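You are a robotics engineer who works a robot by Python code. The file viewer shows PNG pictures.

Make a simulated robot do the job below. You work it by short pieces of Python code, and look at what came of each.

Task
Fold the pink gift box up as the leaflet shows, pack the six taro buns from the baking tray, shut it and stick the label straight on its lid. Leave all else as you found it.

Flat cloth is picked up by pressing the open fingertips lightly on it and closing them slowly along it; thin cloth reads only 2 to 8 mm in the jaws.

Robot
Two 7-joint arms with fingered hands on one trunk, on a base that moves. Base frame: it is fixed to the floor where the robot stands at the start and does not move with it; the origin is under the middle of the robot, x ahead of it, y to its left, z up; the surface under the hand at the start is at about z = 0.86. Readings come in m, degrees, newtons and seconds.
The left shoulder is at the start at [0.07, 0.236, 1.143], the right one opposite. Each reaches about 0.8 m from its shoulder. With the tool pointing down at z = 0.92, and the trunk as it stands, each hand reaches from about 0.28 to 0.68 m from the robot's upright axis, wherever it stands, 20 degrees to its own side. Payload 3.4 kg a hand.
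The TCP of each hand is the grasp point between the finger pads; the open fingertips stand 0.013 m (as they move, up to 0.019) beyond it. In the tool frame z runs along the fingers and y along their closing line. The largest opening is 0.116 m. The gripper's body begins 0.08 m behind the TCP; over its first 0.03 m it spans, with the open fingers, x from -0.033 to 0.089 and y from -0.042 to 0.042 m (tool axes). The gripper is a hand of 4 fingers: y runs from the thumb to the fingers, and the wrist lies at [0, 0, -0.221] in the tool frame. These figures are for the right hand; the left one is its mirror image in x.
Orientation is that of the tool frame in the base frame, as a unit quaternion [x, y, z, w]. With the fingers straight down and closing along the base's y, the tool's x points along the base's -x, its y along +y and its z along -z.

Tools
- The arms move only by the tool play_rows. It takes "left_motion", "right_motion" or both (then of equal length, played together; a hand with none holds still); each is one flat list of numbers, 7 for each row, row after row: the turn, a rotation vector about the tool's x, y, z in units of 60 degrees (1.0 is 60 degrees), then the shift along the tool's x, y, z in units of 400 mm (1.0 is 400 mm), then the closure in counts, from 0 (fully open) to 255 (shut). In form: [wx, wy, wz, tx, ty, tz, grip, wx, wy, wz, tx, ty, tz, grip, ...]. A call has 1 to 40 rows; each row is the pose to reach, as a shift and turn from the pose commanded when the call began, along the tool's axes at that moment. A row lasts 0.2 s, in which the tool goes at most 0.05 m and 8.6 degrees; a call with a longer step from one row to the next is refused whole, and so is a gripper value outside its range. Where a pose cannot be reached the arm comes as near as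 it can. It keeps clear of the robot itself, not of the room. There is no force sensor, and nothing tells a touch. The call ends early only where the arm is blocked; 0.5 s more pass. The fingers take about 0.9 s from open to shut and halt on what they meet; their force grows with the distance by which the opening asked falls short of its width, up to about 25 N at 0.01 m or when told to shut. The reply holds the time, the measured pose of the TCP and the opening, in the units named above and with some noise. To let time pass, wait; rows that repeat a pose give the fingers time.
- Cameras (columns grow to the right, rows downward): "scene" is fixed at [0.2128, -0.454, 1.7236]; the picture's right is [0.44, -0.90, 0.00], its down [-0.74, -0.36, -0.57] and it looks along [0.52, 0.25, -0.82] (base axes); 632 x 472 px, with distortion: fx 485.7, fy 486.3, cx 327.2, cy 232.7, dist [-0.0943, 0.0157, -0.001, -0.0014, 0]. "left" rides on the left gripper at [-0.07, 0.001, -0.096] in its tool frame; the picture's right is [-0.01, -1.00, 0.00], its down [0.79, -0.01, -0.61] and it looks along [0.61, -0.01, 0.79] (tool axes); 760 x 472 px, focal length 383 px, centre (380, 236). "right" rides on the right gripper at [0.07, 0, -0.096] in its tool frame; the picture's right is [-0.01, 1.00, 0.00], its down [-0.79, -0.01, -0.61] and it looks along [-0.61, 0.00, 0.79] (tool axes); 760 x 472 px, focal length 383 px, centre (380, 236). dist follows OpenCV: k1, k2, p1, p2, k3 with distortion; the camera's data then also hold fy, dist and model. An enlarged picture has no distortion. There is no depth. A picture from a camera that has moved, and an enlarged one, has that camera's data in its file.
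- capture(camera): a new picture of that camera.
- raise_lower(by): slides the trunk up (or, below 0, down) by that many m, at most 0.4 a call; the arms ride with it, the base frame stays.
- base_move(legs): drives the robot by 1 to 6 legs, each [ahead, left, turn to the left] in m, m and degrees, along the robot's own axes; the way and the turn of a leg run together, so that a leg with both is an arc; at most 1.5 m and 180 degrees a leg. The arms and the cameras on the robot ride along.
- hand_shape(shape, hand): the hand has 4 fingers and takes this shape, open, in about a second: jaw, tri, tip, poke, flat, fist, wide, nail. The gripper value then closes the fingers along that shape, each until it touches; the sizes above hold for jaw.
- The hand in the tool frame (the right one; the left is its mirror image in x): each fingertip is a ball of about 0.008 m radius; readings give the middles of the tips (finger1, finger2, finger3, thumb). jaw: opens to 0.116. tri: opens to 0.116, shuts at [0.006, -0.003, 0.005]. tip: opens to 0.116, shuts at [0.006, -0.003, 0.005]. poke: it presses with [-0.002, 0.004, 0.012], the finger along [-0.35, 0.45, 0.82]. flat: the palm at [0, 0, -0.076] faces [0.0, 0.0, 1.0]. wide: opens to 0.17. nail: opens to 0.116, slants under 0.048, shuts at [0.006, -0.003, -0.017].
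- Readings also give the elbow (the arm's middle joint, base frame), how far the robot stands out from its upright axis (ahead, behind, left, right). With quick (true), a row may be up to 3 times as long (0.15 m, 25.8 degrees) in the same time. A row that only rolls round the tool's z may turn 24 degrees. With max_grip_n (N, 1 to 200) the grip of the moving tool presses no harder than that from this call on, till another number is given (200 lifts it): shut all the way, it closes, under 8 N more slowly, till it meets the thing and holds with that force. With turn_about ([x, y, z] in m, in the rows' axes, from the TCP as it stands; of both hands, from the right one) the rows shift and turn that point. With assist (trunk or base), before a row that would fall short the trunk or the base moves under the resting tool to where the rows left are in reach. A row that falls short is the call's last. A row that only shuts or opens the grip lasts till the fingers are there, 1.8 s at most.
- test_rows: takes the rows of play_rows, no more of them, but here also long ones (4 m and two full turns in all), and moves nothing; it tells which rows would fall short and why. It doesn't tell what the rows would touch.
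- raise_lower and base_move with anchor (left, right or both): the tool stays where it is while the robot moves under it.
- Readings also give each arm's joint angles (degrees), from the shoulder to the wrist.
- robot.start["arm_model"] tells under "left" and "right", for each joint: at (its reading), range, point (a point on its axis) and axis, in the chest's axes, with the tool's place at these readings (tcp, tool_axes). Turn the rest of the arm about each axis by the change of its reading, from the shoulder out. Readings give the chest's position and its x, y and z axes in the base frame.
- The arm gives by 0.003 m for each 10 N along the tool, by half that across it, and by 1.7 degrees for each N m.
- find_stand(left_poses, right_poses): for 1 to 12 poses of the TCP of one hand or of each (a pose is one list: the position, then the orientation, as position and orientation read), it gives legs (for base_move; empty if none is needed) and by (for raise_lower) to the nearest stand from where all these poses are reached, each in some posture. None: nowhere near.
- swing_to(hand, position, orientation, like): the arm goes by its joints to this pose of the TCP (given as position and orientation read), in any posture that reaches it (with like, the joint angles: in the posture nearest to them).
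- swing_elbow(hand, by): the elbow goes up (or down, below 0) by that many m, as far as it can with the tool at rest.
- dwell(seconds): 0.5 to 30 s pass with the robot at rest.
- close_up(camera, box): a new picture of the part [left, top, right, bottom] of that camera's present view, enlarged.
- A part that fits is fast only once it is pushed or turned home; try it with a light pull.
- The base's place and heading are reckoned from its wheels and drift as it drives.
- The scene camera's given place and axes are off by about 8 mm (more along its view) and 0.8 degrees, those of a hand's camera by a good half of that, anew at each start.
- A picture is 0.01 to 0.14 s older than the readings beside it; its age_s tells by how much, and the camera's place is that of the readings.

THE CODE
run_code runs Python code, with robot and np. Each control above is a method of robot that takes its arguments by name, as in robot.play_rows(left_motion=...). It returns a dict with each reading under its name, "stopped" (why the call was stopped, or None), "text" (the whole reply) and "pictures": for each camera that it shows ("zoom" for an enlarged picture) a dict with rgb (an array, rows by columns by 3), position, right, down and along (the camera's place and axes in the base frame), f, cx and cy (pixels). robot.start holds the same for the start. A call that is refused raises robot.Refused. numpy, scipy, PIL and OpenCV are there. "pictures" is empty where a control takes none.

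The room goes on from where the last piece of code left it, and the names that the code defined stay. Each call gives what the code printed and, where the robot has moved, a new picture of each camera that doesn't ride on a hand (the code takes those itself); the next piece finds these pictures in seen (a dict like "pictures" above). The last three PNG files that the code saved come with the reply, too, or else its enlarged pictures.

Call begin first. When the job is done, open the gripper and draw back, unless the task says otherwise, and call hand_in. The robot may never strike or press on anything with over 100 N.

Request:
begin()

```text
The code runs in /workdir/runs/start0.
time_s: 0.0
left_position: [0.4111, 0.0025, 1.0573]
left_orientation: [0.0, 1.0, 0.001, 0.0]
left_finger_gap: 0.1162
left_shape: jaw
left_fingertips: [[-0.0189, 0.0654, 0.005], [0.0186, 0.066, 0.0057], [0.0193, -0.0658, 0.0046], [-0.0195, -0.0658, 0.0047]]
left_joint angles: [96.0, 15.6, -72.5, 95.1, -82.3, 108.4, -8.5]
left_elbow: [0.3383, 0.284, 1.1809]
right_position: [0.382, -0.3911, 0.9914]
right_orientation: [0.0, 1.0, 0.0, -0.001]
right_finger_gap: 0.1159
right_shape: jaw
right_fingertips: [[0.0188, 0.0657, 0.005], [-0.0189, 0.0656, 0.0044], [-0.0193, -0.0662, 0.0049], [0.0199, -0.0659, 0.0054]]
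right_joint angles: [28.8, 82.2, -12.0, 116.7, -88.6, 108.2, 119.7]
right_elbow: [0.114, -0.5051, 1.1184]
trunk travel left (down, up): [-0.65, 0.29]
robot x, y, heading: [0.0023, 0.0034, -0.3]
stands out: [0.507, 0.263, 0.346, 0.575]
chest position: [0.0023, -0.001, 1.1434]
chest axes: [[1.0, 0.0, -0.0024], [0.0, 1.0, 0.0014], [0.0024, -0.0014, 1.0]]
at 0 s; pictures: scene
```

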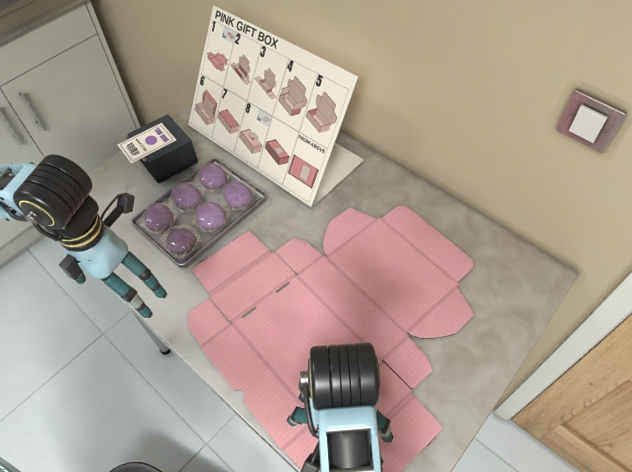

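```python
from PIL import Image
import json
print(robot.start.keys())
print(robot.start['arm_model'])
def save(p,name):
    Image.fromarray(np.asarray(p['rgb']).astype(np.uint8)).save(name)
r=robot.close_up(camera='scene',box=[180,0,370,210]); save(r['pictures']['zoom'],'a.png')
print(r['text'])
r=robot.capture(camera='left'); save(r['pictures']['left'],'l.png')
r=robot.capture(camera='right'); save(r['pictures']['right'],'r.png')
print({k:v for k,v in r['pictures']['right'].items() if k!='rgb'})
```

```text
dict_keys(['stopped', 'text', 'time_s', 'left_position', 'left_orientation', 'left_finger_gap', 'left_shape', 'left_fingertips', 'left_joint angles', 'left_elbow', 'right_position', 'right_orientation', 'right_finger_gap', 'right_shape', 'right_fingertips', 'right_joint angles', 'right_elbow', 'trunk travel left (down, up)', 'robot x, y, heading', 'stands out', 'chest position', 'chest axes', 'pictures', 'arm_model'])
{'left': {'at': [96.04, 15.63, -72.48, 95.06, -82.3, 108.41, -8.46], 'range': [[-66.0, 170.0], [-23.0, 147.0], [-147.0, 147.0], [2.0, 144.0], [-164.0, 164.0], [-115.0, 115.0], [-172.0, 172.0]], 'point': [[0.0672, 0.1708, 0.0], [0.0672, 0.2377, -0.0001], [0.1458, 0.2598, 0.0084], [0.3355, 0.2851, 0.0376], [0.3768, 0.1994, 0.0722], [0.4052, 0.0058, 0.1378], [0.4055, 0.0057, 0.0828]], 'axis': [[0.0, -1.0, 0.0014], [-0.1076, 0.0014, 0.9942], [-0.9574, -0.2696, -0.1032], [0.1832, -0.2913, -0.9389], [-0.1378, 0.9381, -0.3179], [0.9891, 0.1469, 0.0047], [-0.005, 0.0015, 1.0]], 'slides': [False, False, False, False, False, False, False], 'tcp': [0.4063, 0.0055, -0.0836], 'tool_axes': [[-1.0, 0.0001, -0.005], [0.0001, 1.0, -0.0015], [0.005, -0.0015, -1.0]]}, 'right': {'at': [28.82, 82.21, -12.03, 116.7, -88.6, 108.18, 119.66], 'range': [[-66.0, 170.0], [-23.0,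 147.0], [-147.0, 147.0], [2.0, 144.0], [-164.0, 164.0], [-115.0, 115.0], [-172.0, 172.0]], 'point': [[0.0672, -0.1676, 0.0005], [0.0672, -0.2345, 0.0006], [0.0726, -0.3158, -0.009], [0.1126, -0.5047, -0.0231], [0.2067, -0.4839, 0.0082], [0.3768, -0.3868, 0.073], [0.377, -0.3869, 0.0181]], 'axis': [[0.0, -1.0, 0.0014], [-0.875, -0.0007, -0.4842], [0.0656, -0.9909, -0.1172], [-0.2867, -0.1313, 0.949], [0.8244, 0.4709, 0.3142], [-0.4949, 0.8689, -0.0036], [0.0038, -0.002, -1.0]], 'slides': [False, False, False, False, False, False, False], 'tcp': [0.3776, -0.3872, -0.1484], 'tool_axes': [[-1.0, -0.0001, -0.0038], [-0.0001, 1.0, -0.002], [0.0038, -0.002, -1.0]]}}
2.18 times; it has an f, cx and cy of its own
{'position': array([ 0.3133, -0.3887,  1.0888]), 'right': array([9.6e-03, 1.0e+00, 4.0e-04]), 'down': array([ 0.7957, -0.0079,  0.6056]), 'along': array([ 0.6056, -0.0055, -0.7957]), 'f': 383.2, 'cx': 380.0, 'cy': 236.0, 'age_s': 0.086}
at 0 s; pictures: a.png, l.png, r.png
```

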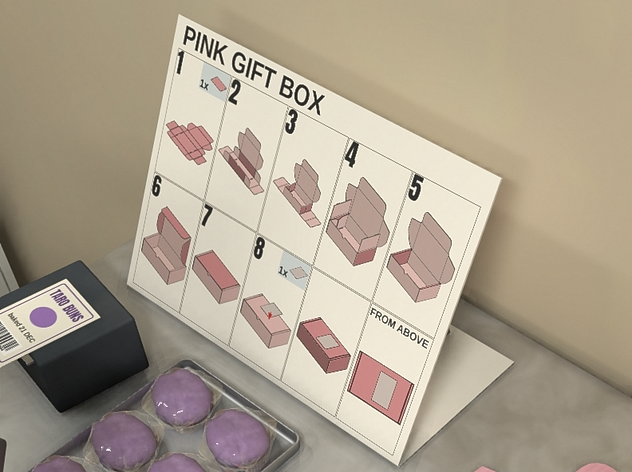

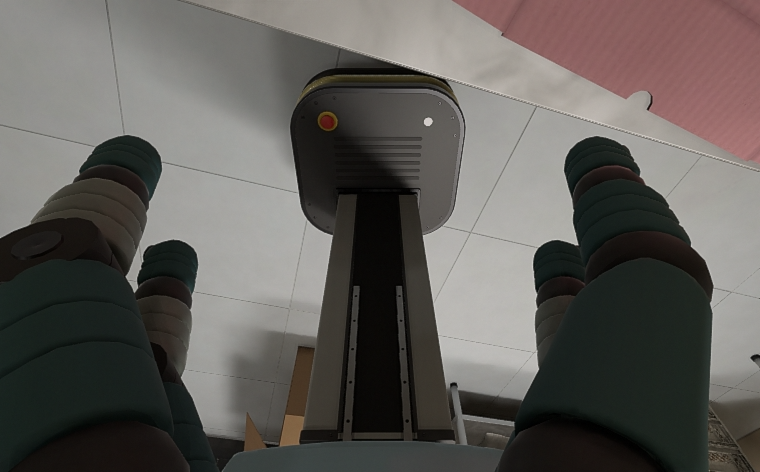

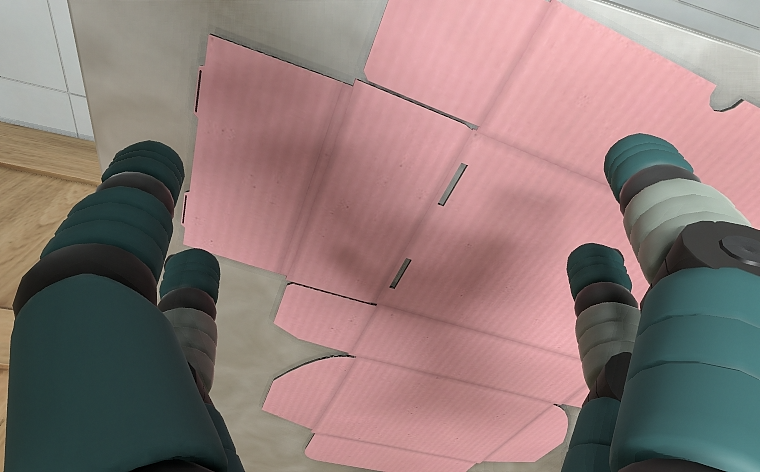

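```python
r=robot.close_up(camera='scene',box=[200,20,290,110]); save(r['pictures']['zoom'],'a.png')
r=robot.close_up(camera='scene',box=[260,55,350,145]); save(r['pictures']['zoom'],'b.png')
r=robot.close_up(camera='scene',box=[190,75,330,195]); save(r['pictures']['zoom'],'c.png')
```

```text
at 0 s; pictures: a.png, b.png, c.png
```

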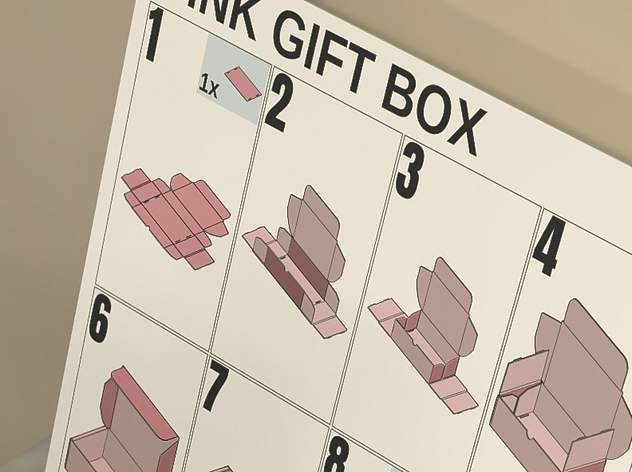

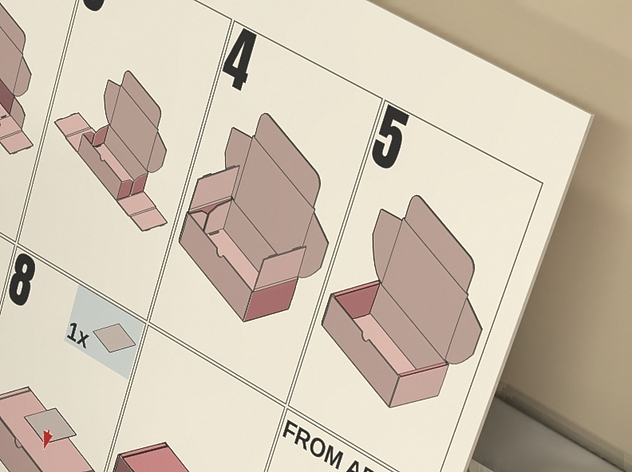

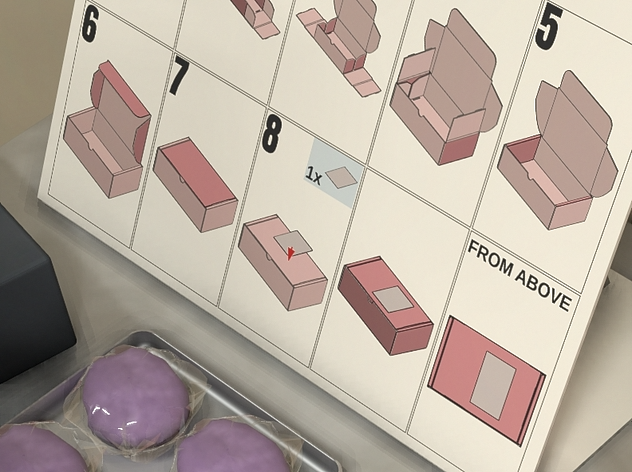

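```python
import time, cv2
from scipy.spatial.transform import Rotation as R, Slerp
np.set_printoptions(precision=4,suppress=True,linewidth=160)
S0=robot.start['pictures']['scene']
print({k:v for k,v in S0.items() if k!='rgb'})
def ray(p,u,v):
    f=p['f']; fy=p.get('fy',f)
    if p.get('dist') is not None:
        K=np.array([[f,0,p['cx']],[0,fy,p['cy']],[0,0,1.]])
        x,y=cv2.undistortPoints(np.array([[[u,v]]],float),K,np.array(p['dist'],float))[0,0]
    else:
        x=(u-p['cx'])/f; y=(v-p['cy'])/fy
    d=x*np.array(p['right'])+y*np.array(p['down'])+np.array(p['along'])
    return np.array(p['position'],float),d/np.linalg.norm(d)
def onz(p,u,v,z):
    o,d=ray(p,u,v); return o+d*(z-o[2])/d[2]
def proj(p,P):
    P=np.atleast_2d(np.array(P,float))-np.array(p['position'])
    z=P@np.array(p['along']); x=P@np.array(p['right'])/z; y=P@np.array(p['down'])/z
    if p.get('dist') is not None:
        k1,k2,p1,p2,k3=p['dist']; r2=x*x+y*y; c=1+k1*r2+k2*r2*r2+k3*r2**3
        x,y=x*c+2*p1*x*y+p2*(r2+2*x*x), y*c+p1*(r2+2*y*y)+2*p2*x*y
    return np.c_[x*p['f']+p['cx'], y*p.get('fy',p['f'])+p['cy']]
def tri(obs):
    A=np.zeros((3,3));b=np.zeros(3);rs=[]
    for p,u,v in obs:
        o,d=ray(p,u,v);M=np.eye(3)-np.outer(d,d);A+=M;b+=M@o;rs.append((o,M))
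    X=np.linalg.solve(A,b); return X,[float(np.linalg.norm(M@(X-o))) for o,M in rs]
r=robot.close_up(camera='scene',box=[170,190,490,472]); Z1=r['pictures']['zoom']; save(Z1,'a.png')
r=robot.close_up(camera='scene',box=[100,100,290,280]); Z2=r['pictures']['zoom']; save(Z2,'b.png')
for uv in [(190,270),(250,230),(443,428),(403,205),(475,262),(188,317),(578,272),(145,140),(200,210)]:
    print(uv,onz(S0,*uv,0.86))
```

```text
{'position': array([ 0.2128, -0.454 ,  1.7236]), 'right': array([ 0.4366, -0.8997,  0.    ]), 'down': array([-0.7362, -0.3572, -0.5748]), 'along': array([ 0.5171,  0.2509, -0.8183]), 'f': 485.7, 'cx': 327.2, 'cy': 232.7, 'fy': 486.3, 'dist': array([-0.0943,  0.0157, -0.001 , -0.0014,  0.    ]), 'model': 'radial', 'age_s': 0.095}
(190, 270) [0.5491 0.0257 0.86  ]
(250, 230) [ 0.6913 -0.0343  0.86  ]
(443, 428) [ 0.4758 -0.5487  0.86  ]
(403, 205) [ 0.9027 -0.3106  0.86  ]
(475, 262) [ 0.8266 -0.5021  0.86  ]
(188, 317) [ 0.4588 -0.0324  0.86  ]
(578, 272) [ 0.8984 -0.7103  0.86  ]
(145, 140) [0.8152 0.355  0.86  ]
(200, 210) [0.6893 0.0966 0.86  ]
at 0 s; pictures: a.png, b.png
```

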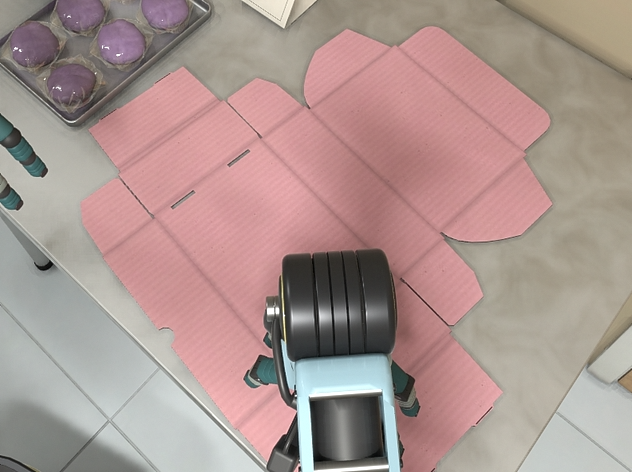

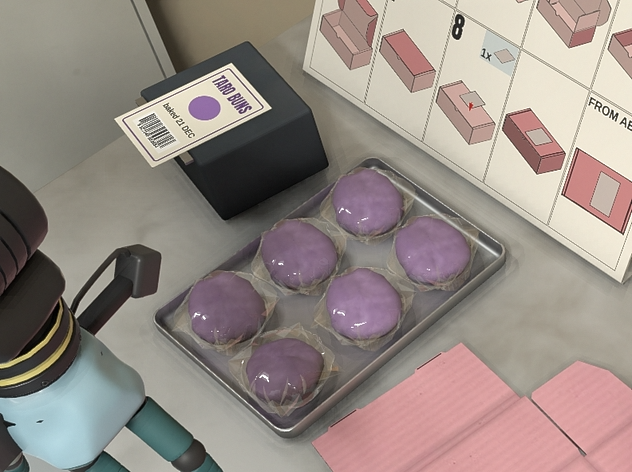

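```python
class St: pass
G=St(); G.last=robot.start
G.cmd={h:[np.array(robot.start[h+'_position'],float),R.from_quat(robot.start[h+'_orientation'])] for h in('left','right')}
G.grip={'left':0,'right':0}
def meas(h,r=None):
    r=r or G.last
    return np.array(r[h+'_position'],float),R.from_quat(r[h+'_orientation'])
def sync(hs=('left','right'),r=None):
    for h in hs: G.cmd[h]=list(meas(h,r))
def upd(r):
    if 'left_position' in r: G.last=r
    return r
def interp(p0,r0,g0,wps,step,ang):
    # wps: list of (p,r,g[,n]) -> per-segment row counts
    out=[]
    for w in wps:
        p=p0 if w[0] is None else np.array(w[0],float); r=r0 if w[1] is None else w[1]; g=g0 if (len(w)<3 or w[2] is None) else w[2]
        n=max(1,int(np.ceil(np.linalg.norm(p-p0)/step-1e-6)),int(np.ceil(np.degrees((r0.inv()*r).magnitude())/ang-1e-6)))
        if len(w)>3 and w[3]: n=max(n,w[3])
        out.append([p0,r0,g0,p,r,g,n]); p0,r0,g0=p,r,g
    return out
def rows_of(seg):
    p0,r0,g0,p,r,g,n=seg; rv=(r0.inv()*r).as_rotvec()
    return [(p0+(p-p0)*k/n, r0*R.from_rotvec(rv*k/n), g0+(g-g0)*k/n) for k in range(1,n+1)]
def flat(h,rows,ref=None):
    p0,r0=ref or G.cmd[h]; o=[]
    for p,r,g in rows:
        o+=list(np.degrees((r0.inv()*r).as_rotvec())/60)+list(r0.inv().apply(p-p0)/0.4)+[float(np.clip(round(g),0,255))]
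    return [float(x) for x in o]
def plan(left=None,right=None,step=0.03,ang=7):
    W={h:w for h,w in(('left',left),('right',right)) if w is not None}
    segs={h:interp(*G.cmd[h],G.grip[h],w,step,ang) for h,w in W.items()}
    if len(segs)==2:
        assert len(segs['left'])==len(segs['right'])
        for a,b in zip(segs['left'],segs['right']): a[6]=b[6]=max(a[6],b[6])
    return {h:[x for s in ss for x in rows_of(s)] for h,ss in segs.items()}
def report(hs=('left','right')):
    for h in hs:
        p,r=meas(h); cp,cr=G.cmd[h]
        print(h[0].upper(),'p',p,'err mm',np.round((p-cp)*1000,1),'angerr',np.round(np.degrees((r*cr.inv()).as_rotvec()),1),'gap',G.last[h+'_finger_gap'],'j',np.round(G.last[h+'_joint angles']).astype(int),'elb',np.round(G.last[h+'_elbow'],2))
def move(left=None,right=None,step=0.03,ang=7,quiet=False,**kw):
    rows=plan(left,right,step,ang); n=len(next(iter(rows.values())))
    for i in range(0,n,40):
        a={h+'_motion':flat(h,rw[i:i+40]) for h,rw in rows.items()}
        r=upd(robot.play_rows(**a,**kw))
        for h,rw in rows.items():
            e=rw[i:i+40][-1]; G.cmd[h]=[e[0],e[1]]; G.grip[h]=e[2]
        if r['stopped']:
            print('STOPPED:',r['stopped']); print(r['text'][:900]); report(rows.keys()); sync(rows.keys()); return False
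    if not quiet: report(rows.keys())
    return True
def test(left=None,right=None):
    a={}
    for h,w in(('left',left),('right',right)):
        if w is not None: a[h+'_motion']=flat(h,[(np.array(x[0],float),x[1],0) for x in w])
    r=robot.test_rows(**a); return r['text']
DOWN=R.from_quat([0,1,0,0])
def Rz(a): return R.from_euler('z',a,degrees=True)
def Ry(a): return R.from_euler('y',a,degrees=True)
def Rx(a): return R.from_euler('x',a,degrees=True)
def cap(c,name=None,flip=False):
    p=robot.capture(camera=c)['pictures'][c]
    if name:
        im=np.asarray(p['rgb']).astype(np.uint8)
        Image.fromarray(im[::-1,::-1] if flip else im).save(name)
    return p
def zoom(c,box,name=None):
    p=robot.close_up(camera=c,box=[int(b) for b in box])['pictures']['zoom']
    if name: save(p,name)
    return p
print(test(right=[([0.45,-0.35,1.2],Rz(-20)*Ry(20)*DOWN)]))
print((Ry(20)*DOWN).as_matrix())
```

```text
right hand would fall short: row 1 (row 1: joint 3, 6 at its end (1 is at the shoulder); short by 0.02 m and 3.0 degrees; another posture of the arm reaches the last pose; with assist the robot looks for a place from which the rows are in reach)
right fingertips at the last pose, as now bent (base frame): [[0.453, -0.279, 1.203], [0.486, -0.292, 1.19], [0.441, -0.416, 1.19], [0.408, -0.403, 1.203]]
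[[-0.9397  0.     -0.342 ]
 [ 0.      1.      0.    ]
 [ 0.342   0.     -0.9397]]
at 0 s; pictures: scene
```

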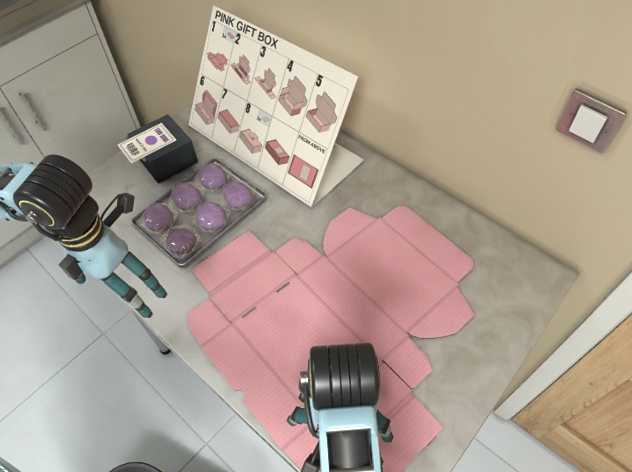

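```python
r=upd(robot.raise_lower(by=0.25)); print(r['text']); sync()
P1=cap('right','r.png',flip=True)
```

```text
time_s: 3.3
left_position: [0.4112, 0.0027, 1.3074]
left_orientation: [0.0, 1.0, 0.001, 0.0]
left_finger_gap: 0.1162
left_shape: jaw
left_fingertips: [[-0.0189, 0.0654, 0.005], [0.0186, 0.066, 0.0057], [0.0193, -0.0658, 0.0046], [-0.0195, -0.0658, 0.0047]]
left_joint angles: [96.5, 15.7, -72.7, 95.0, -81.9, 108.3, -8.4]
left_elbow: [0.3352, 0.2816, 1.4316]
right_position: [0.3822, -0.3901, 1.2416]
right_orientation: [0.0, 1.0, 0.001, -0.001]
right_finger_gap: 0.1159
right_shape: jaw
right_fingertips: [[0.0188, 0.0657, 0.005], [-0.0189, 0.0656, 0.0044], [-0.0193, -0.0662, 0.0049], [0.0199, -0.0659, 0.0054]]
right_joint angles: [30.8, 82.7, -14.0, 116.5, -88.1, 107.9, 119.6]
right_elbow: [0.1152, -0.5064, 1.3698]
trunk travel left (down, up): [-0.9, 0.04]
robot x, y, heading: [0.0023, 0.0034, -0.3]
stands out: [0.507, 0.263, 0.346, 0.575]
chest position: [0.0021, -0.0025, 1.3912]
chest axes: [[1.0, 0.0, -0.0022], [0.0, 1.0, 0.0013], [0.0022, -0.0013, 1.0]]
at 3 s; pictures: scene, r.png
```

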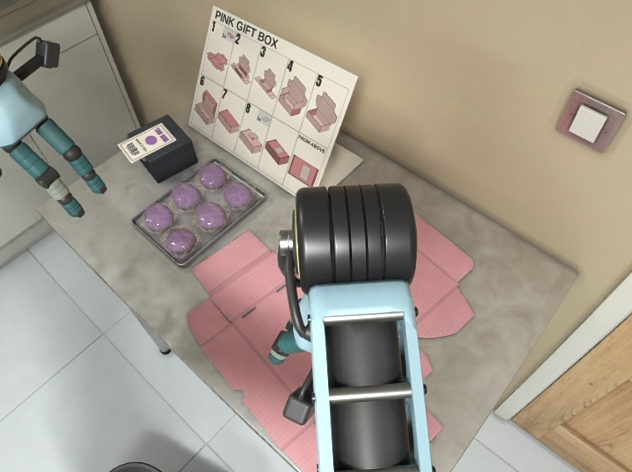

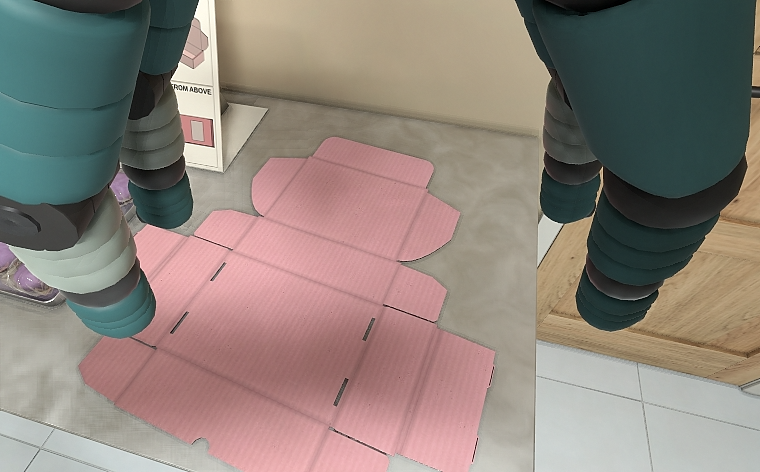

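```python
from scipy.optimize import least_squares
AM=robot.start['arm_model']
def fk(h,q,full=False):
    m=AM[h]; Rm=np.eye(3); t=np.zeros(3); pts=[]
    for i in range(7):
        a=np.array(m['axis'][i]); a=a/np.linalg.norm(a); p=np.array(m['point'][i])
        pts.append(Rm@p+t)
        Ri=R.from_rotvec(a*np.radians(q[i]-m['at'][i])).as_matrix()
        t=Rm@(p-Ri@p)+t; Rm=Rm@Ri
    P=Rm@np.array(m['tcp'])+t; O=Rm@np.array(m['tool_axes']).T
    return (P,O,np.array(pts)) if full else (P,O)
def chest(r=None):
    r=r or G.last
    return np.array(r['chest position']),np.array(r['chest axes']).T
for h in('left','right'):
    P,O=fk(h,G.last[h+'_joint angles']); c,A=chest()
    print(h,c+A@P,meas(h)[0],np.degrees((R.from_matrix(A@O)*meas(h)[1].inv()).as_rotvec()))
print(test(right=[([0.47,-0.30,1.2],Rz(-21)*Ry(10)*DOWN)]))
move(right=[([0.47,-0.30,1.2],Rz(-21)*Ry(10)*DOWN)])
P2=cap('right','r.png',flip=True)
```

```text
left [0.408  0.0034 1.3083] [0.4112 0.0027 1.3074] [-0.0986 -0.1844  0.0767]
right [ 0.3798 -0.3897  1.2431] [ 0.3822 -0.3901  1.2416] [-0.1    -0.2159  0.0121]
every row is in reach
right fingertips at the last pose, as now bent (base frame): [[0.474, -0.231, 1.199], [0.509, -0.244, 1.193], [0.462, -0.367, 1.193], [0.427, -0.354, 1.199]]
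R p [ 0.4703 -0.302   1.2001] err mm [ 0.3 -2.   0.1] angerr [-0.1  0.   0.1] gap 0.1159 j [ 67  55 -55  92 -94 112 146] elb [ 0.24 -0.44  1.34]
at 6 s; pictures: scene, r.png
```

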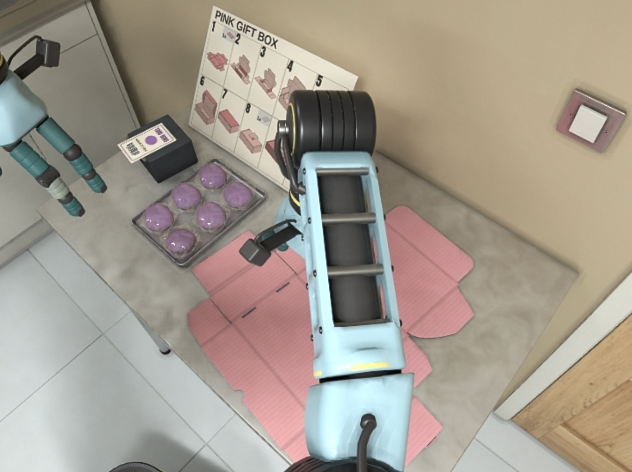

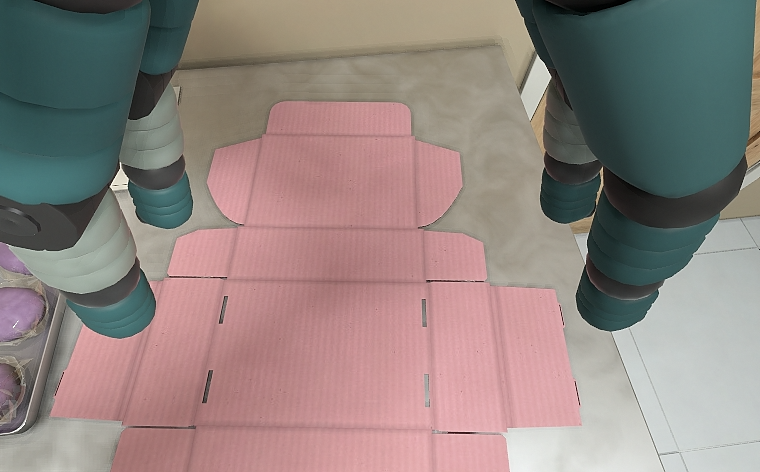

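```python
VIEWS=[]
def snap(c,name=None,flip=False):
    p=cap(c,name,flip); p=dict(p); p['cam']=c
    if c!='scene': p['tool']=meas(c); p['cmd']=tuple(G.cmd[c])
    return p
def ortho(p,c,ang,w,h,res=0.001,z=0.86):
    # image up = heading ang, centre c
    ex=Rz(ang).apply([1,0,0]); ey=Rz(ang).apply([0,1,0])
    V,U=np.mgrid[0:int(h/res),0:int(w/res)]
    P=np.array([c[0],c[1],z])+((h/2-V*res).reshape(-1,1))*ex+((w/2-U*res).reshape(-1,1))*ey
    uv=proj(p,P).astype(np.float32).reshape(V.shape+(2,))
    return cv2.remap(np.asarray(p['rgb']).astype(np.uint8),uv[...,0],uv[...,1],cv2.INTER_CUBIC)
VIEWS.append(snap('right'))
move(right=[([0.40,-0.27,1.2],Rz(-21)*Ry(10)*DOWN)])
VIEWS.append(snap('right','r.png',True))
Image.fromarray(ortho(VIEWS[-1],[0.62,-0.30],-21,0.8,0.65)).save('o.png')
```

```text
R p [ 0.3999 -0.2694  1.2018] err mm [-0.1  0.6  1.8] angerr [-0.1 -0.1  0.1] gap 0.1159 j [ 70  65 -62 113 -85 106 159] elb [ 0.2  -0.47  1.36]
at 7 s; pictures: scene, r.png, o.png
```

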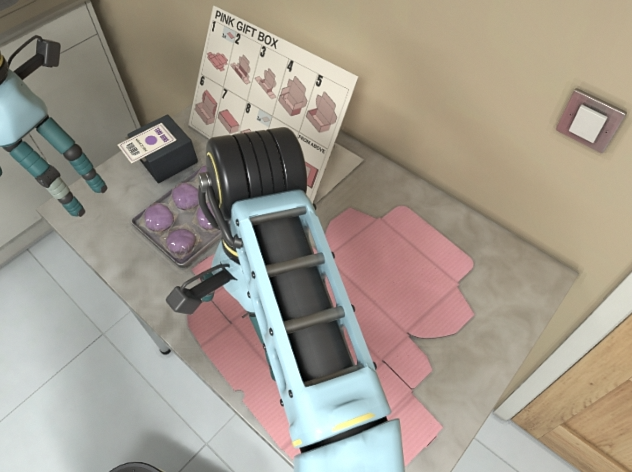

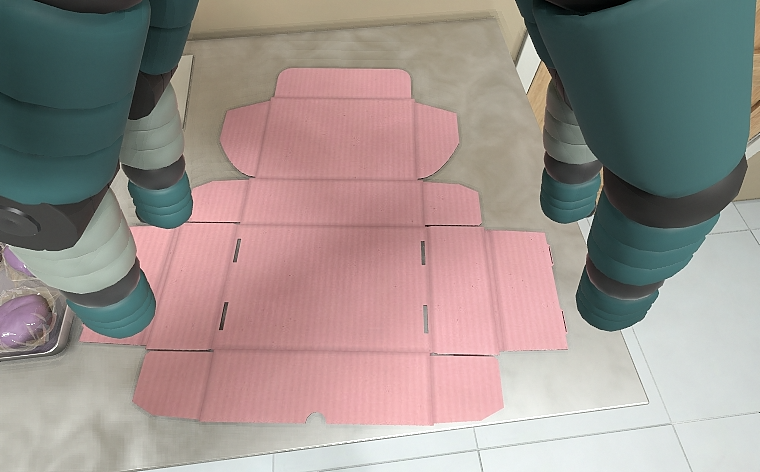

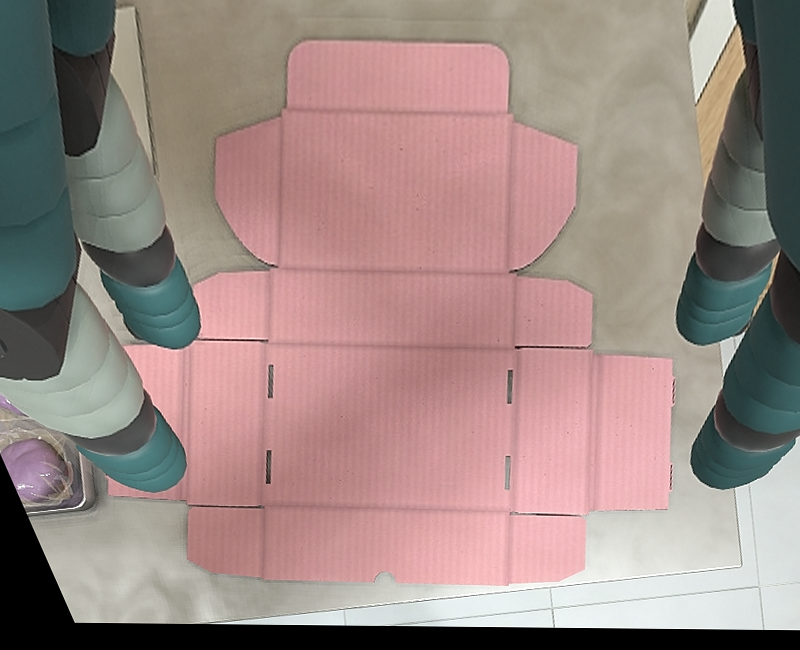

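```python
def zf(c,box,name):
    # box given in flipped image coords
    l,t,r_,b=box; p=zoom(c,[760-r_,472-b,760-l,472-t]); Image.fromarray(np.asarray(p['rgb']).astype(np.uint8)[::-1,::-1]).save(name); return p
za=zf('right',[400,210,600,370],'a.png')
zb=zf('right',[400,330,560,440],'b.png')
zc=zf('right',[380,50,520,240],'c.png')
```

```text
at 7 s; pictures: a.png, b.png, c.png
```

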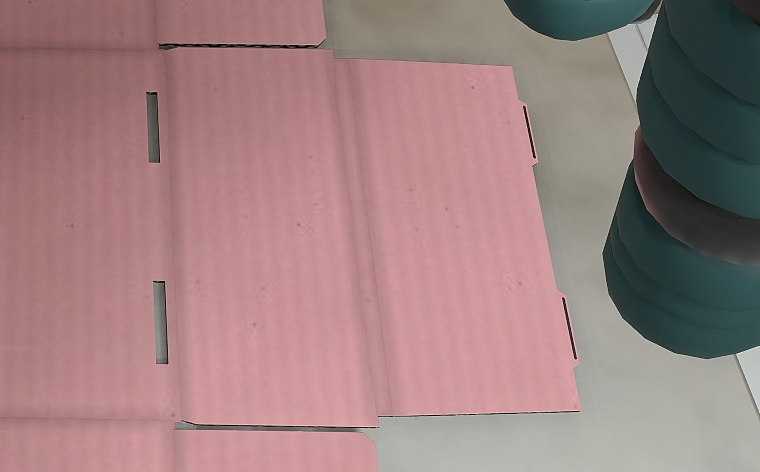

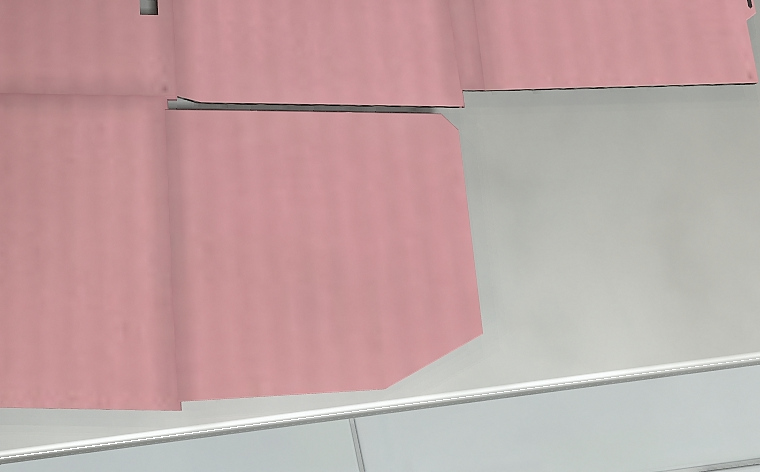

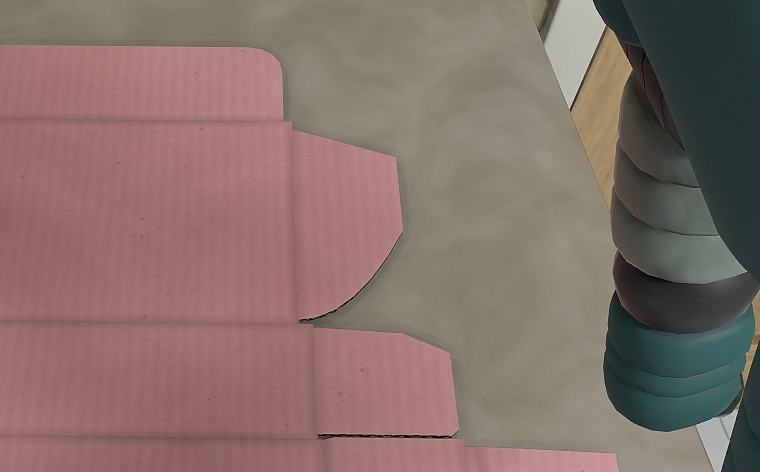

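```python
def hires(c,k=2):
    W,H=(632,472) if c=='scene' else (760,472)
    t=time.time(); tiles=[[zoom(c,[W*i//k,H*j//k,W*(i+1)//k,H*(j+1)//k]) for i in range(k)] for j in range(k)]
    p=dict(tiles[0][0]); p['rgb']=np.vstack([np.hstack([np.asarray(x['rgb']) for x in row]) for row in tiles])
    p['cam']=c; p['tiles']=[[{a:b for a,b in x.items() if a!='rgb'} for x in row] for row in tiles]
    if c!='scene': p['tool']=meas(c); p['cmd']=tuple(G.cmd[c])
    return p
t=time.time(); H=[hires('right')]; print(time.time()-t)
for row in H[0]['tiles']:
    for x in row: print(x)
print(H[0]['rgb'].shape)
```

```text
4.273509502410889
{'position': array([ 0.3528, -0.2503,  1.3074]), 'right': array([ 0.3677,  0.93  , -0.0043]), 'down': array([ 0.8267, -0.3248,  0.4594]), 'along': array([ 0.4257, -0.1725, -0.8882]), 'f': 766.4, 'cx': 760.0, 'cy': 472.0, 'age_s': 0.091}
{'position': array([ 0.3528, -0.2503,  1.3074]), 'right': array([ 0.3677,  0.93  , -0.0043]), 'down': array([ 0.8267, -0.3248,  0.4594]), 'along': array([ 0.4257, -0.1725, -0.8882]), 'f': 766.4, 'cx': 0.0, 'cy': 472.0, 'age_s': 0.091}
{'position': array([ 0.3528, -0.2503,  1.3074]), 'right': array([ 0.3677,  0.93  , -0.0043]), 'down': array([ 0.8267, -0.3248,  0.4594]), 'along': array([ 0.4257, -0.1725, -0.8882]), 'f': 766.4, 'cx': 760.0, 'cy': 0.0, 'age_s': 0.091}
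{'position': array([ 0.3528, -0.2503,  1.3074]), 'right': array([ 0.3677,  0.93  , -0.0043]), 'down': array([ 0.8267, -0.3248,  0.4594]), 'along': array([ 0.4257, -0.1725, -0.8882]), 'f': 766.4, 'cx': 0.0, 'cy': 0.0, 'age_s': 0.091}
(944, 1520, 3)
at 7 s; pictures: 027_zoom.png, 028_zoom.png, 029_zoom.png
```

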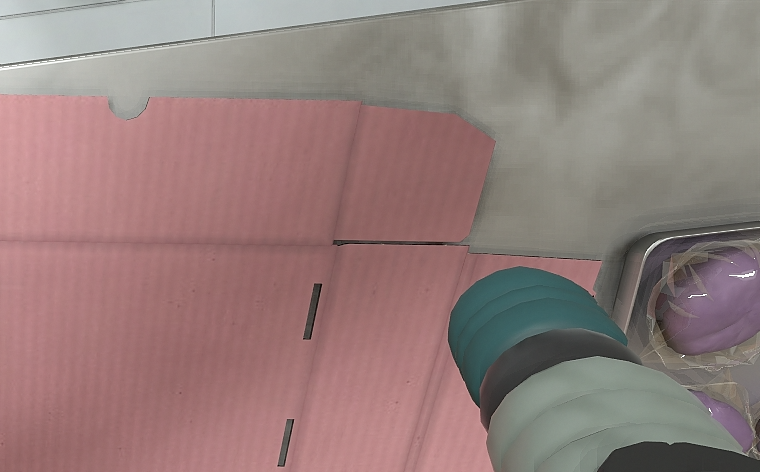

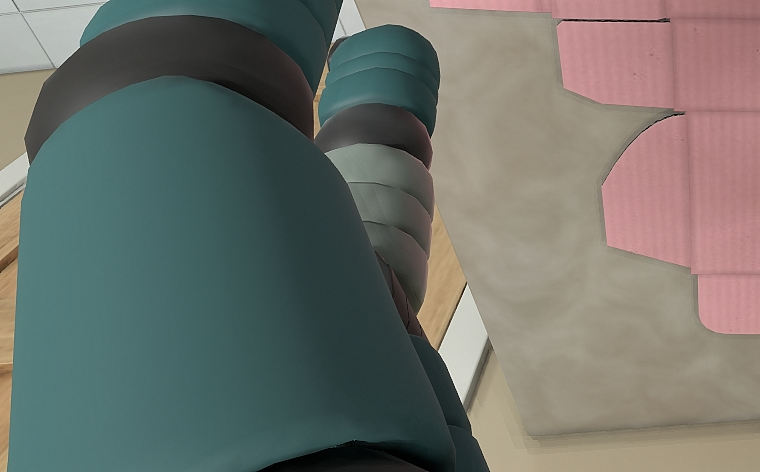

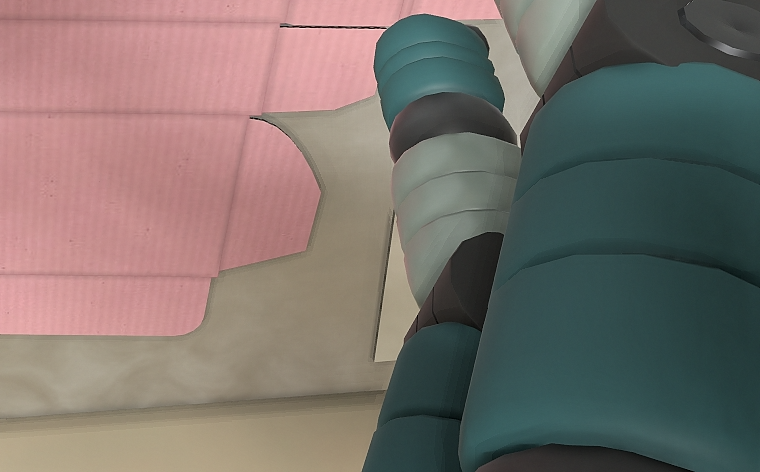

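```python
poses=[([0.50,-0.40,1.18],Rz(15)*Ry(8)*DOWN),([0.58,-0.42,1.15],Rz(60)*Ry(5)*DOWN),([0.66,-0.33,1.13],Rz(110)*Ry(0)*DOWN)]
print(test(right=poses))
for p,r in poses:
    if not move(right=[(p,r)]): break
    H.append(hires('right'))
ims=[ortho(h,[0.62,-0.30],-21,0.8,0.65,0.0016) for h in H]
Image.fromarray(np.vstack([np.hstack(ims[:2]),np.hstack(ims[2:4])])).save('o.png')
```

```text
right hand would fall short: row 3 (row 3: the arm is stretched; short by 0.028 m and 11.0 degrees; no clear posture reaches the last pose from here; it does with the base 0.1 m ahead and 0.0 to the left; it does with the tool turned by [10.0, -28.0, 0.0] degrees about the base axes; with assist the robot looks for a place from which the rows are in reach)
right fingertips at the last pose, as now bent (base frame): [[0.604, -0.37, 1.126], [0.591, -0.334, 1.126], [0.715, -0.289, 1.126], [0.728, -0.325, 1.127]]
R p [ 0.4999 -0.3999  1.1801] err mm [-0.1  0.1  0.1] angerr [-0.1 -0.  -0. ] gap 0.1159 j [  74   59  -65   80 -100  107   93] elb [ 0.23 -0.46  1.36]
R p [ 0.5796 -0.4182  1.1518] err mm [-0.4  1.8  1.8] angerr [-0.1 -0.1 -0. ] gap 0.1159 j [  78   45  -70   54 -108   97   37] elb [ 0.28 -0.41  1.36]
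R p [ 0.6419 -0.3508  1.1378] err mm [-18.1 -20.8   7.8] angerr [ -1.5   0.1 -11.4] gap 0.1159 j [  85   15  -72    9 -109   88  -15] elb [ 0.34 -0.28  1.38]
at 13 s; pictures: scene, o.png
```

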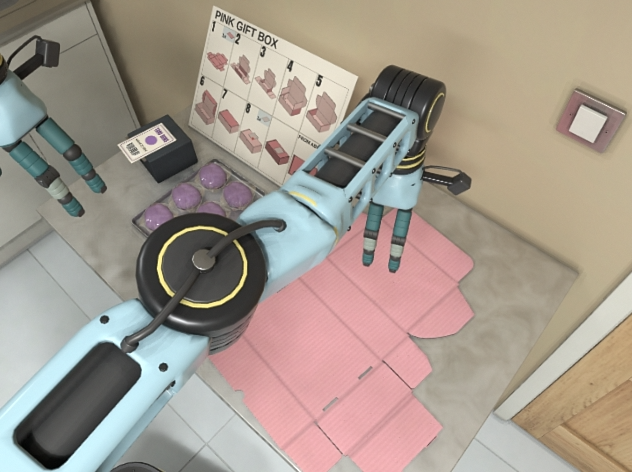

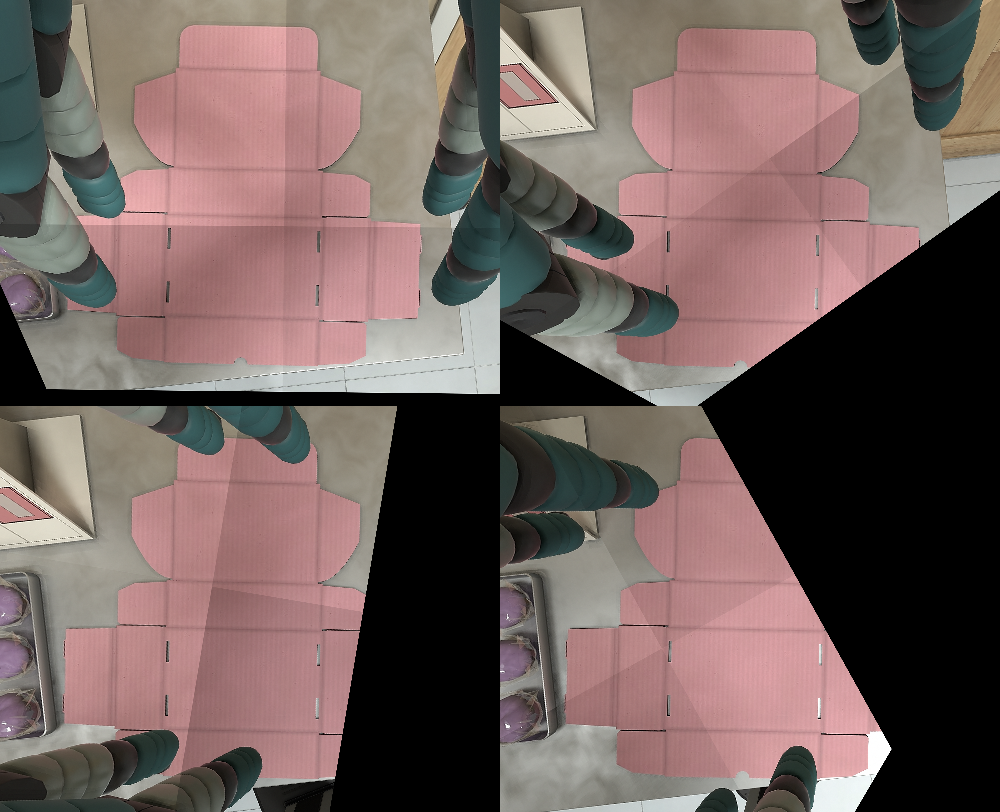

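```python
print(G.last['text']); print(G.last.keys())
sync(['right'])
poses=[([0.58,-0.25,1.15],Rz(40)*Ry(-25)*DOWN)]
print(test(right=poses))
```

```text
time_s: 13.4
left_position: [0.4113, 0.0011, 1.3072]
left_orientation: [0.0, 1.0, 0.002, 0.0]
left_finger_gap: 0.1162
left_shape: jaw
left_fingertips: [[-0.0189, 0.0654, 0.005], [0.0186, 0.066, 0.0057], [0.0193, -0.0658, 0.0046], [-0.0195, -0.0658, 0.0047]]
left_joint angles: [96.5, 15.6, -72.7, 95.2, -81.8, 108.4, -8.1]
left_elbow: [0.3387, 0.2838, 1.4297]
right_position: [0.6419, -0.3508, 1.1378]
right_orientation: [0.758, -0.652, 0.007, 0.011]
right_finger_gap: 0.1159
right_shape: jaw
right_fingertips: [[0.0188, 0.0657, 0.005], [-0.0189, 0.0656, 0.0044], [-0.0193, -0.0662, 0.0049], [0.0199, -0.0659, 0.0054]]
right_joint angles: [85.4, 15.0, -72.1, 8.7, -108.6, 88.0, -15.2]
right_elbow: [0.3411, -0.281, 1.3771]
right hand out of reach, approached as far as the arm can: row 7 (row 7: the arm is stretched; short by 0.014 m and 5.0 degrees)
right joints allow a turn about the tool's z of: [190.0, -160.0]
trunk travel left (down, up): [-0.9, 0.04]
robot x, y, heading: [0.0023, 0.0034, -0.3]
stands out: [0.721, 0.263, 0.345, 0.443]
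chest position: [0.005, -0.0018, 1.3919]
chest axes: [[1.0, 0.0, -0.0035], [0.0, 1.0, 0.0012], [0.0035, -0.0012, 1.0]]
dict_keys(['stopped', 'text', 'time_s', 'left_position', 'left_orientation', 'left_finger_gap', 'left_shape', 'left_fingertips', 'left_joint angles', 'left_elbow', 'right_position', 'right_orientation', 'right_finger_gap', 'right_shape', 'right_fingertips', 'right_joint angles', 'right_elbow', 'right hand out of reach, approached as far as the arm can', "right joints allow a turn about the tool's z of", 'trunk travel left (down, up)', 'robot x, y, heading', 'stands out', 'chest position', 'chest axes', 'pictures'])
every row is in reach
right fingertips at the last pose, as now bent (base frame): [[0.523, -0.208, 1.136], [0.549, -0.186, 1.152], [0.634, -0.287, 1.152], [0.608, -0.309, 1.136]]
at 13 s; pictures: scene
```

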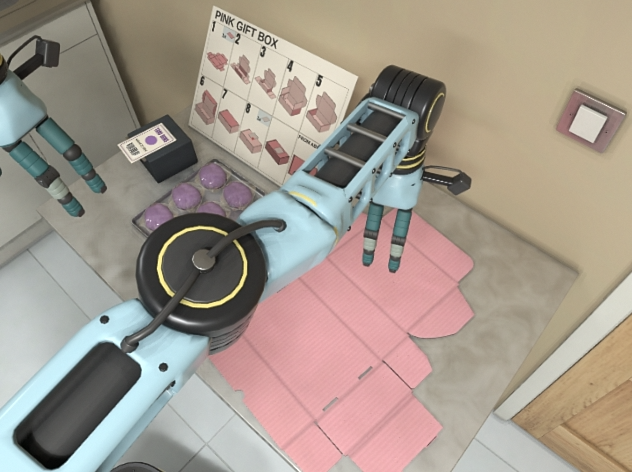

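```python
def move(left=None,right=None,step=0.03,ang=7,quiet=False,**kw):
    rows=plan(left,right,step,ang); n=len(next(iter(rows.values())))
    for i in range(0,n,40):
        a={h+'_motion':flat(h,rw[i:i+40]) for h,rw in rows.items()}
        r=upd(robot.play_rows(**a,**kw))
        for h,rw in rows.items():
            e=rw[i:i+40][-1]; G.cmd[h]=[e[0],e[1]]; G.grip[h]=e[2]
        odd=[k for k in r if 'reach' in k or 'block' in k or 'short' in k]
        if r['stopped'] or odd:
            print('STOPPED:',r['stopped'],[(k,r[k]) for k in odd]); report(rows.keys()); sync(rows.keys()); return False
    if not quiet: report(rows.keys())
    return True
move(right=[([0.56,-0.17,1.13],Rz(25)*Ry(-30)*DOWN)])
p=snap('right','r.png',True)
```

```text
R p [ 0.5555 -0.1685  1.1282] err mm [-4.5  1.5 -1.8] angerr [ 0.1 -0.2  0.1] gap 0.1159 j [  55   50  -61  108 -123   70  117] elb [ 0.24 -0.43  1.29]
at 16 s; pictures: scene, r.png
```

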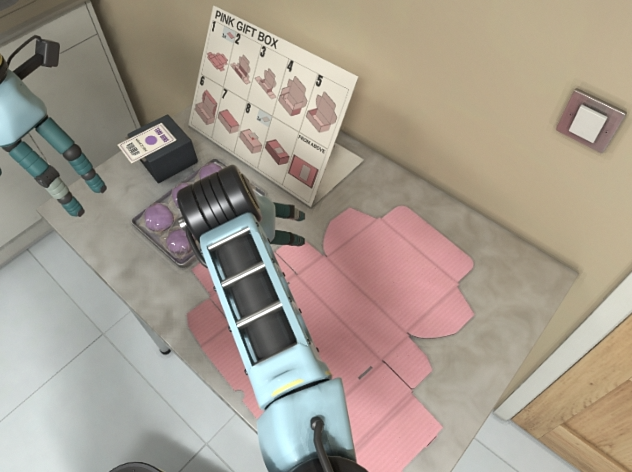

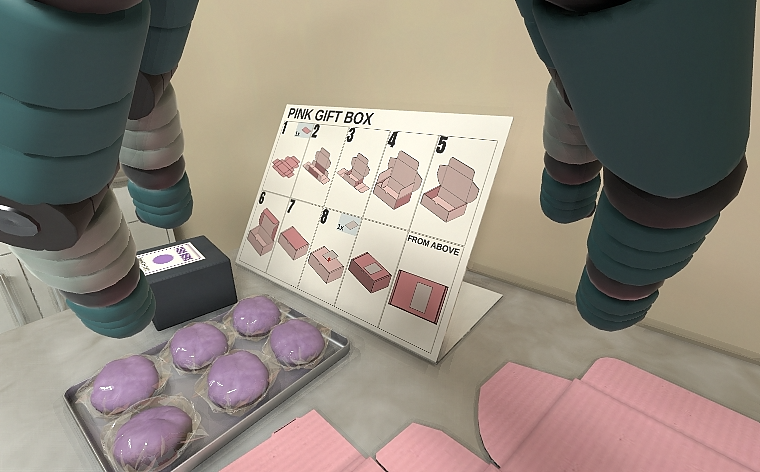

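```python
za=zf('right',[260,115,400,205],'a.png')
zb=zf('right',[360,130,510,230],'b.png')
zc=zf('right',[235,190,470,335],'c.png')
HL=hires('right')
```

```text
at 16 s; pictures: a.png, b.png, c.png
```

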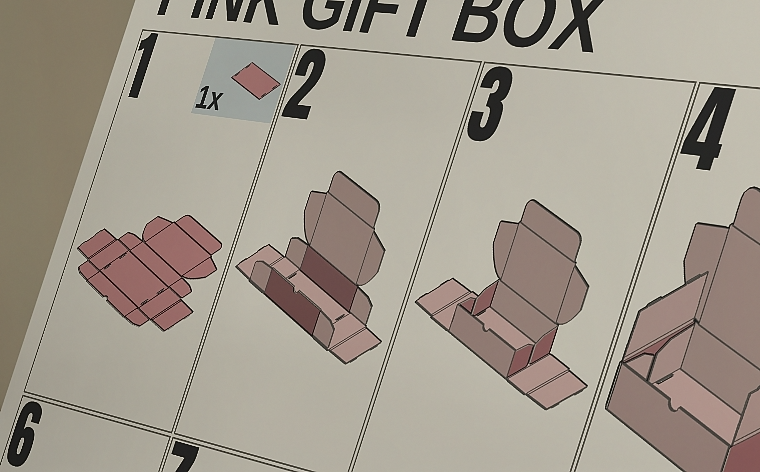

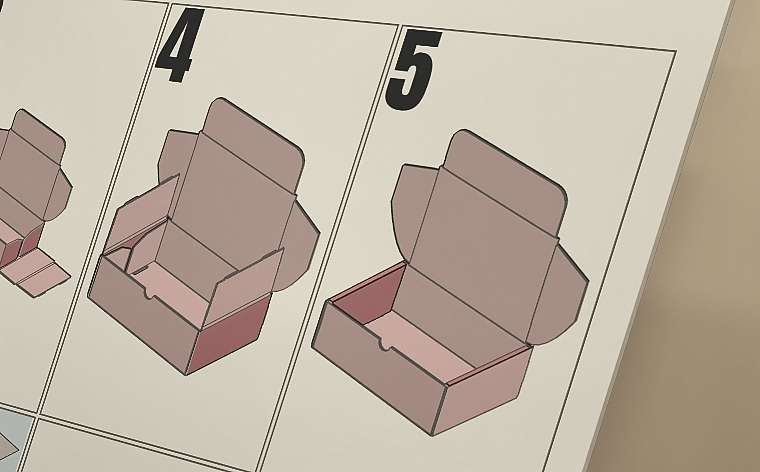

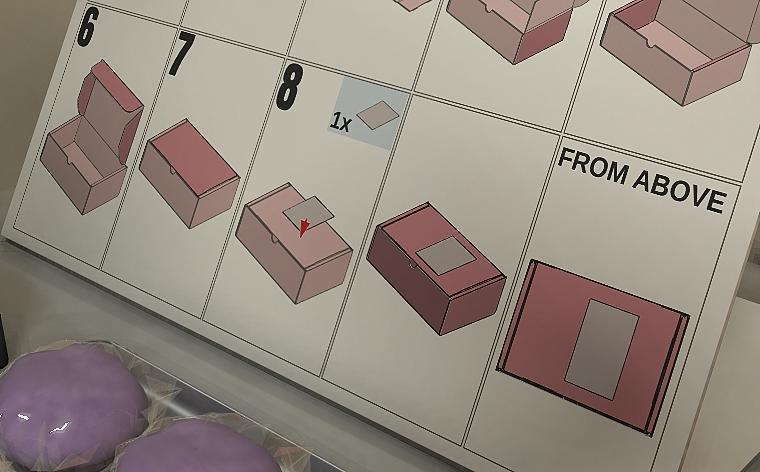

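```python
poses=[([0.45,-0.22,1.05],Rz(-10)*Ry(-10)*DOWN),([0.42,-0.40,1.03],Rz(5)*Ry(-10)*DOWN)]
print(test(right=poses))
for p,r in poses:
    if not move(right=[(p,r)]): break
    H.append(hires('right'))
CEN=[0.62,-0.30]; ANG=-21; OW,OH,RES=0.8,0.65,0.0005
def o2w(u,v,c=CEN,ang=ANG,w=OW,h=OH,res=RES,z=0.86):
    return np.array([c[0],c[1],z])+(h/2-v*res)*Rz(ang).apply([1,0,0])+(w/2-u*res)*Rz(ang).apply([0,1,0])
def pink(im):
    im=im.astype(np.float32)+1; return np.clip((im[...,0]-im[...,1])/(im.sum(-1))*800,-20,90)
OR=[ortho(h,CEN,ANG,OW,OH,RES) for h in H]
Image.fromarray(np.vstack([np.hstack([cv2.resize(o,None,fx=.35,fy=.35,interpolation=cv2.INTER_AREA) for o in OR[4:6]])])).save('o.png')
save(H[-1],'a.png')
```

```text
every row is in reach
right fingertips at the last pose, as now bent (base frame): [[0.394, -0.335, 1.019], [0.431, -0.332, 1.026], [0.443, -0.463, 1.026], [0.405, -0.466, 1.019]]
R p [ 0.4461 -0.2215  1.0484] err mm [-3.9 -1.5 -1.6] angerr [ 0.4 -0.3  0.1] gap 0.1159 j [  45   55  -62  116 -126   86  154] elb [ 0.21 -0.44  1.27]
R p [ 0.418  -0.4003  1.0276] err mm [-2.  -0.3 -2.4] angerr [ 0.5 -0.2 -0. ] gap 0.1159 j [  35   84  -58  110 -108   60  114] elb [ 0.11 -0.5   1.36]
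at 20 s; pictures: scene, o.png, a.png
```

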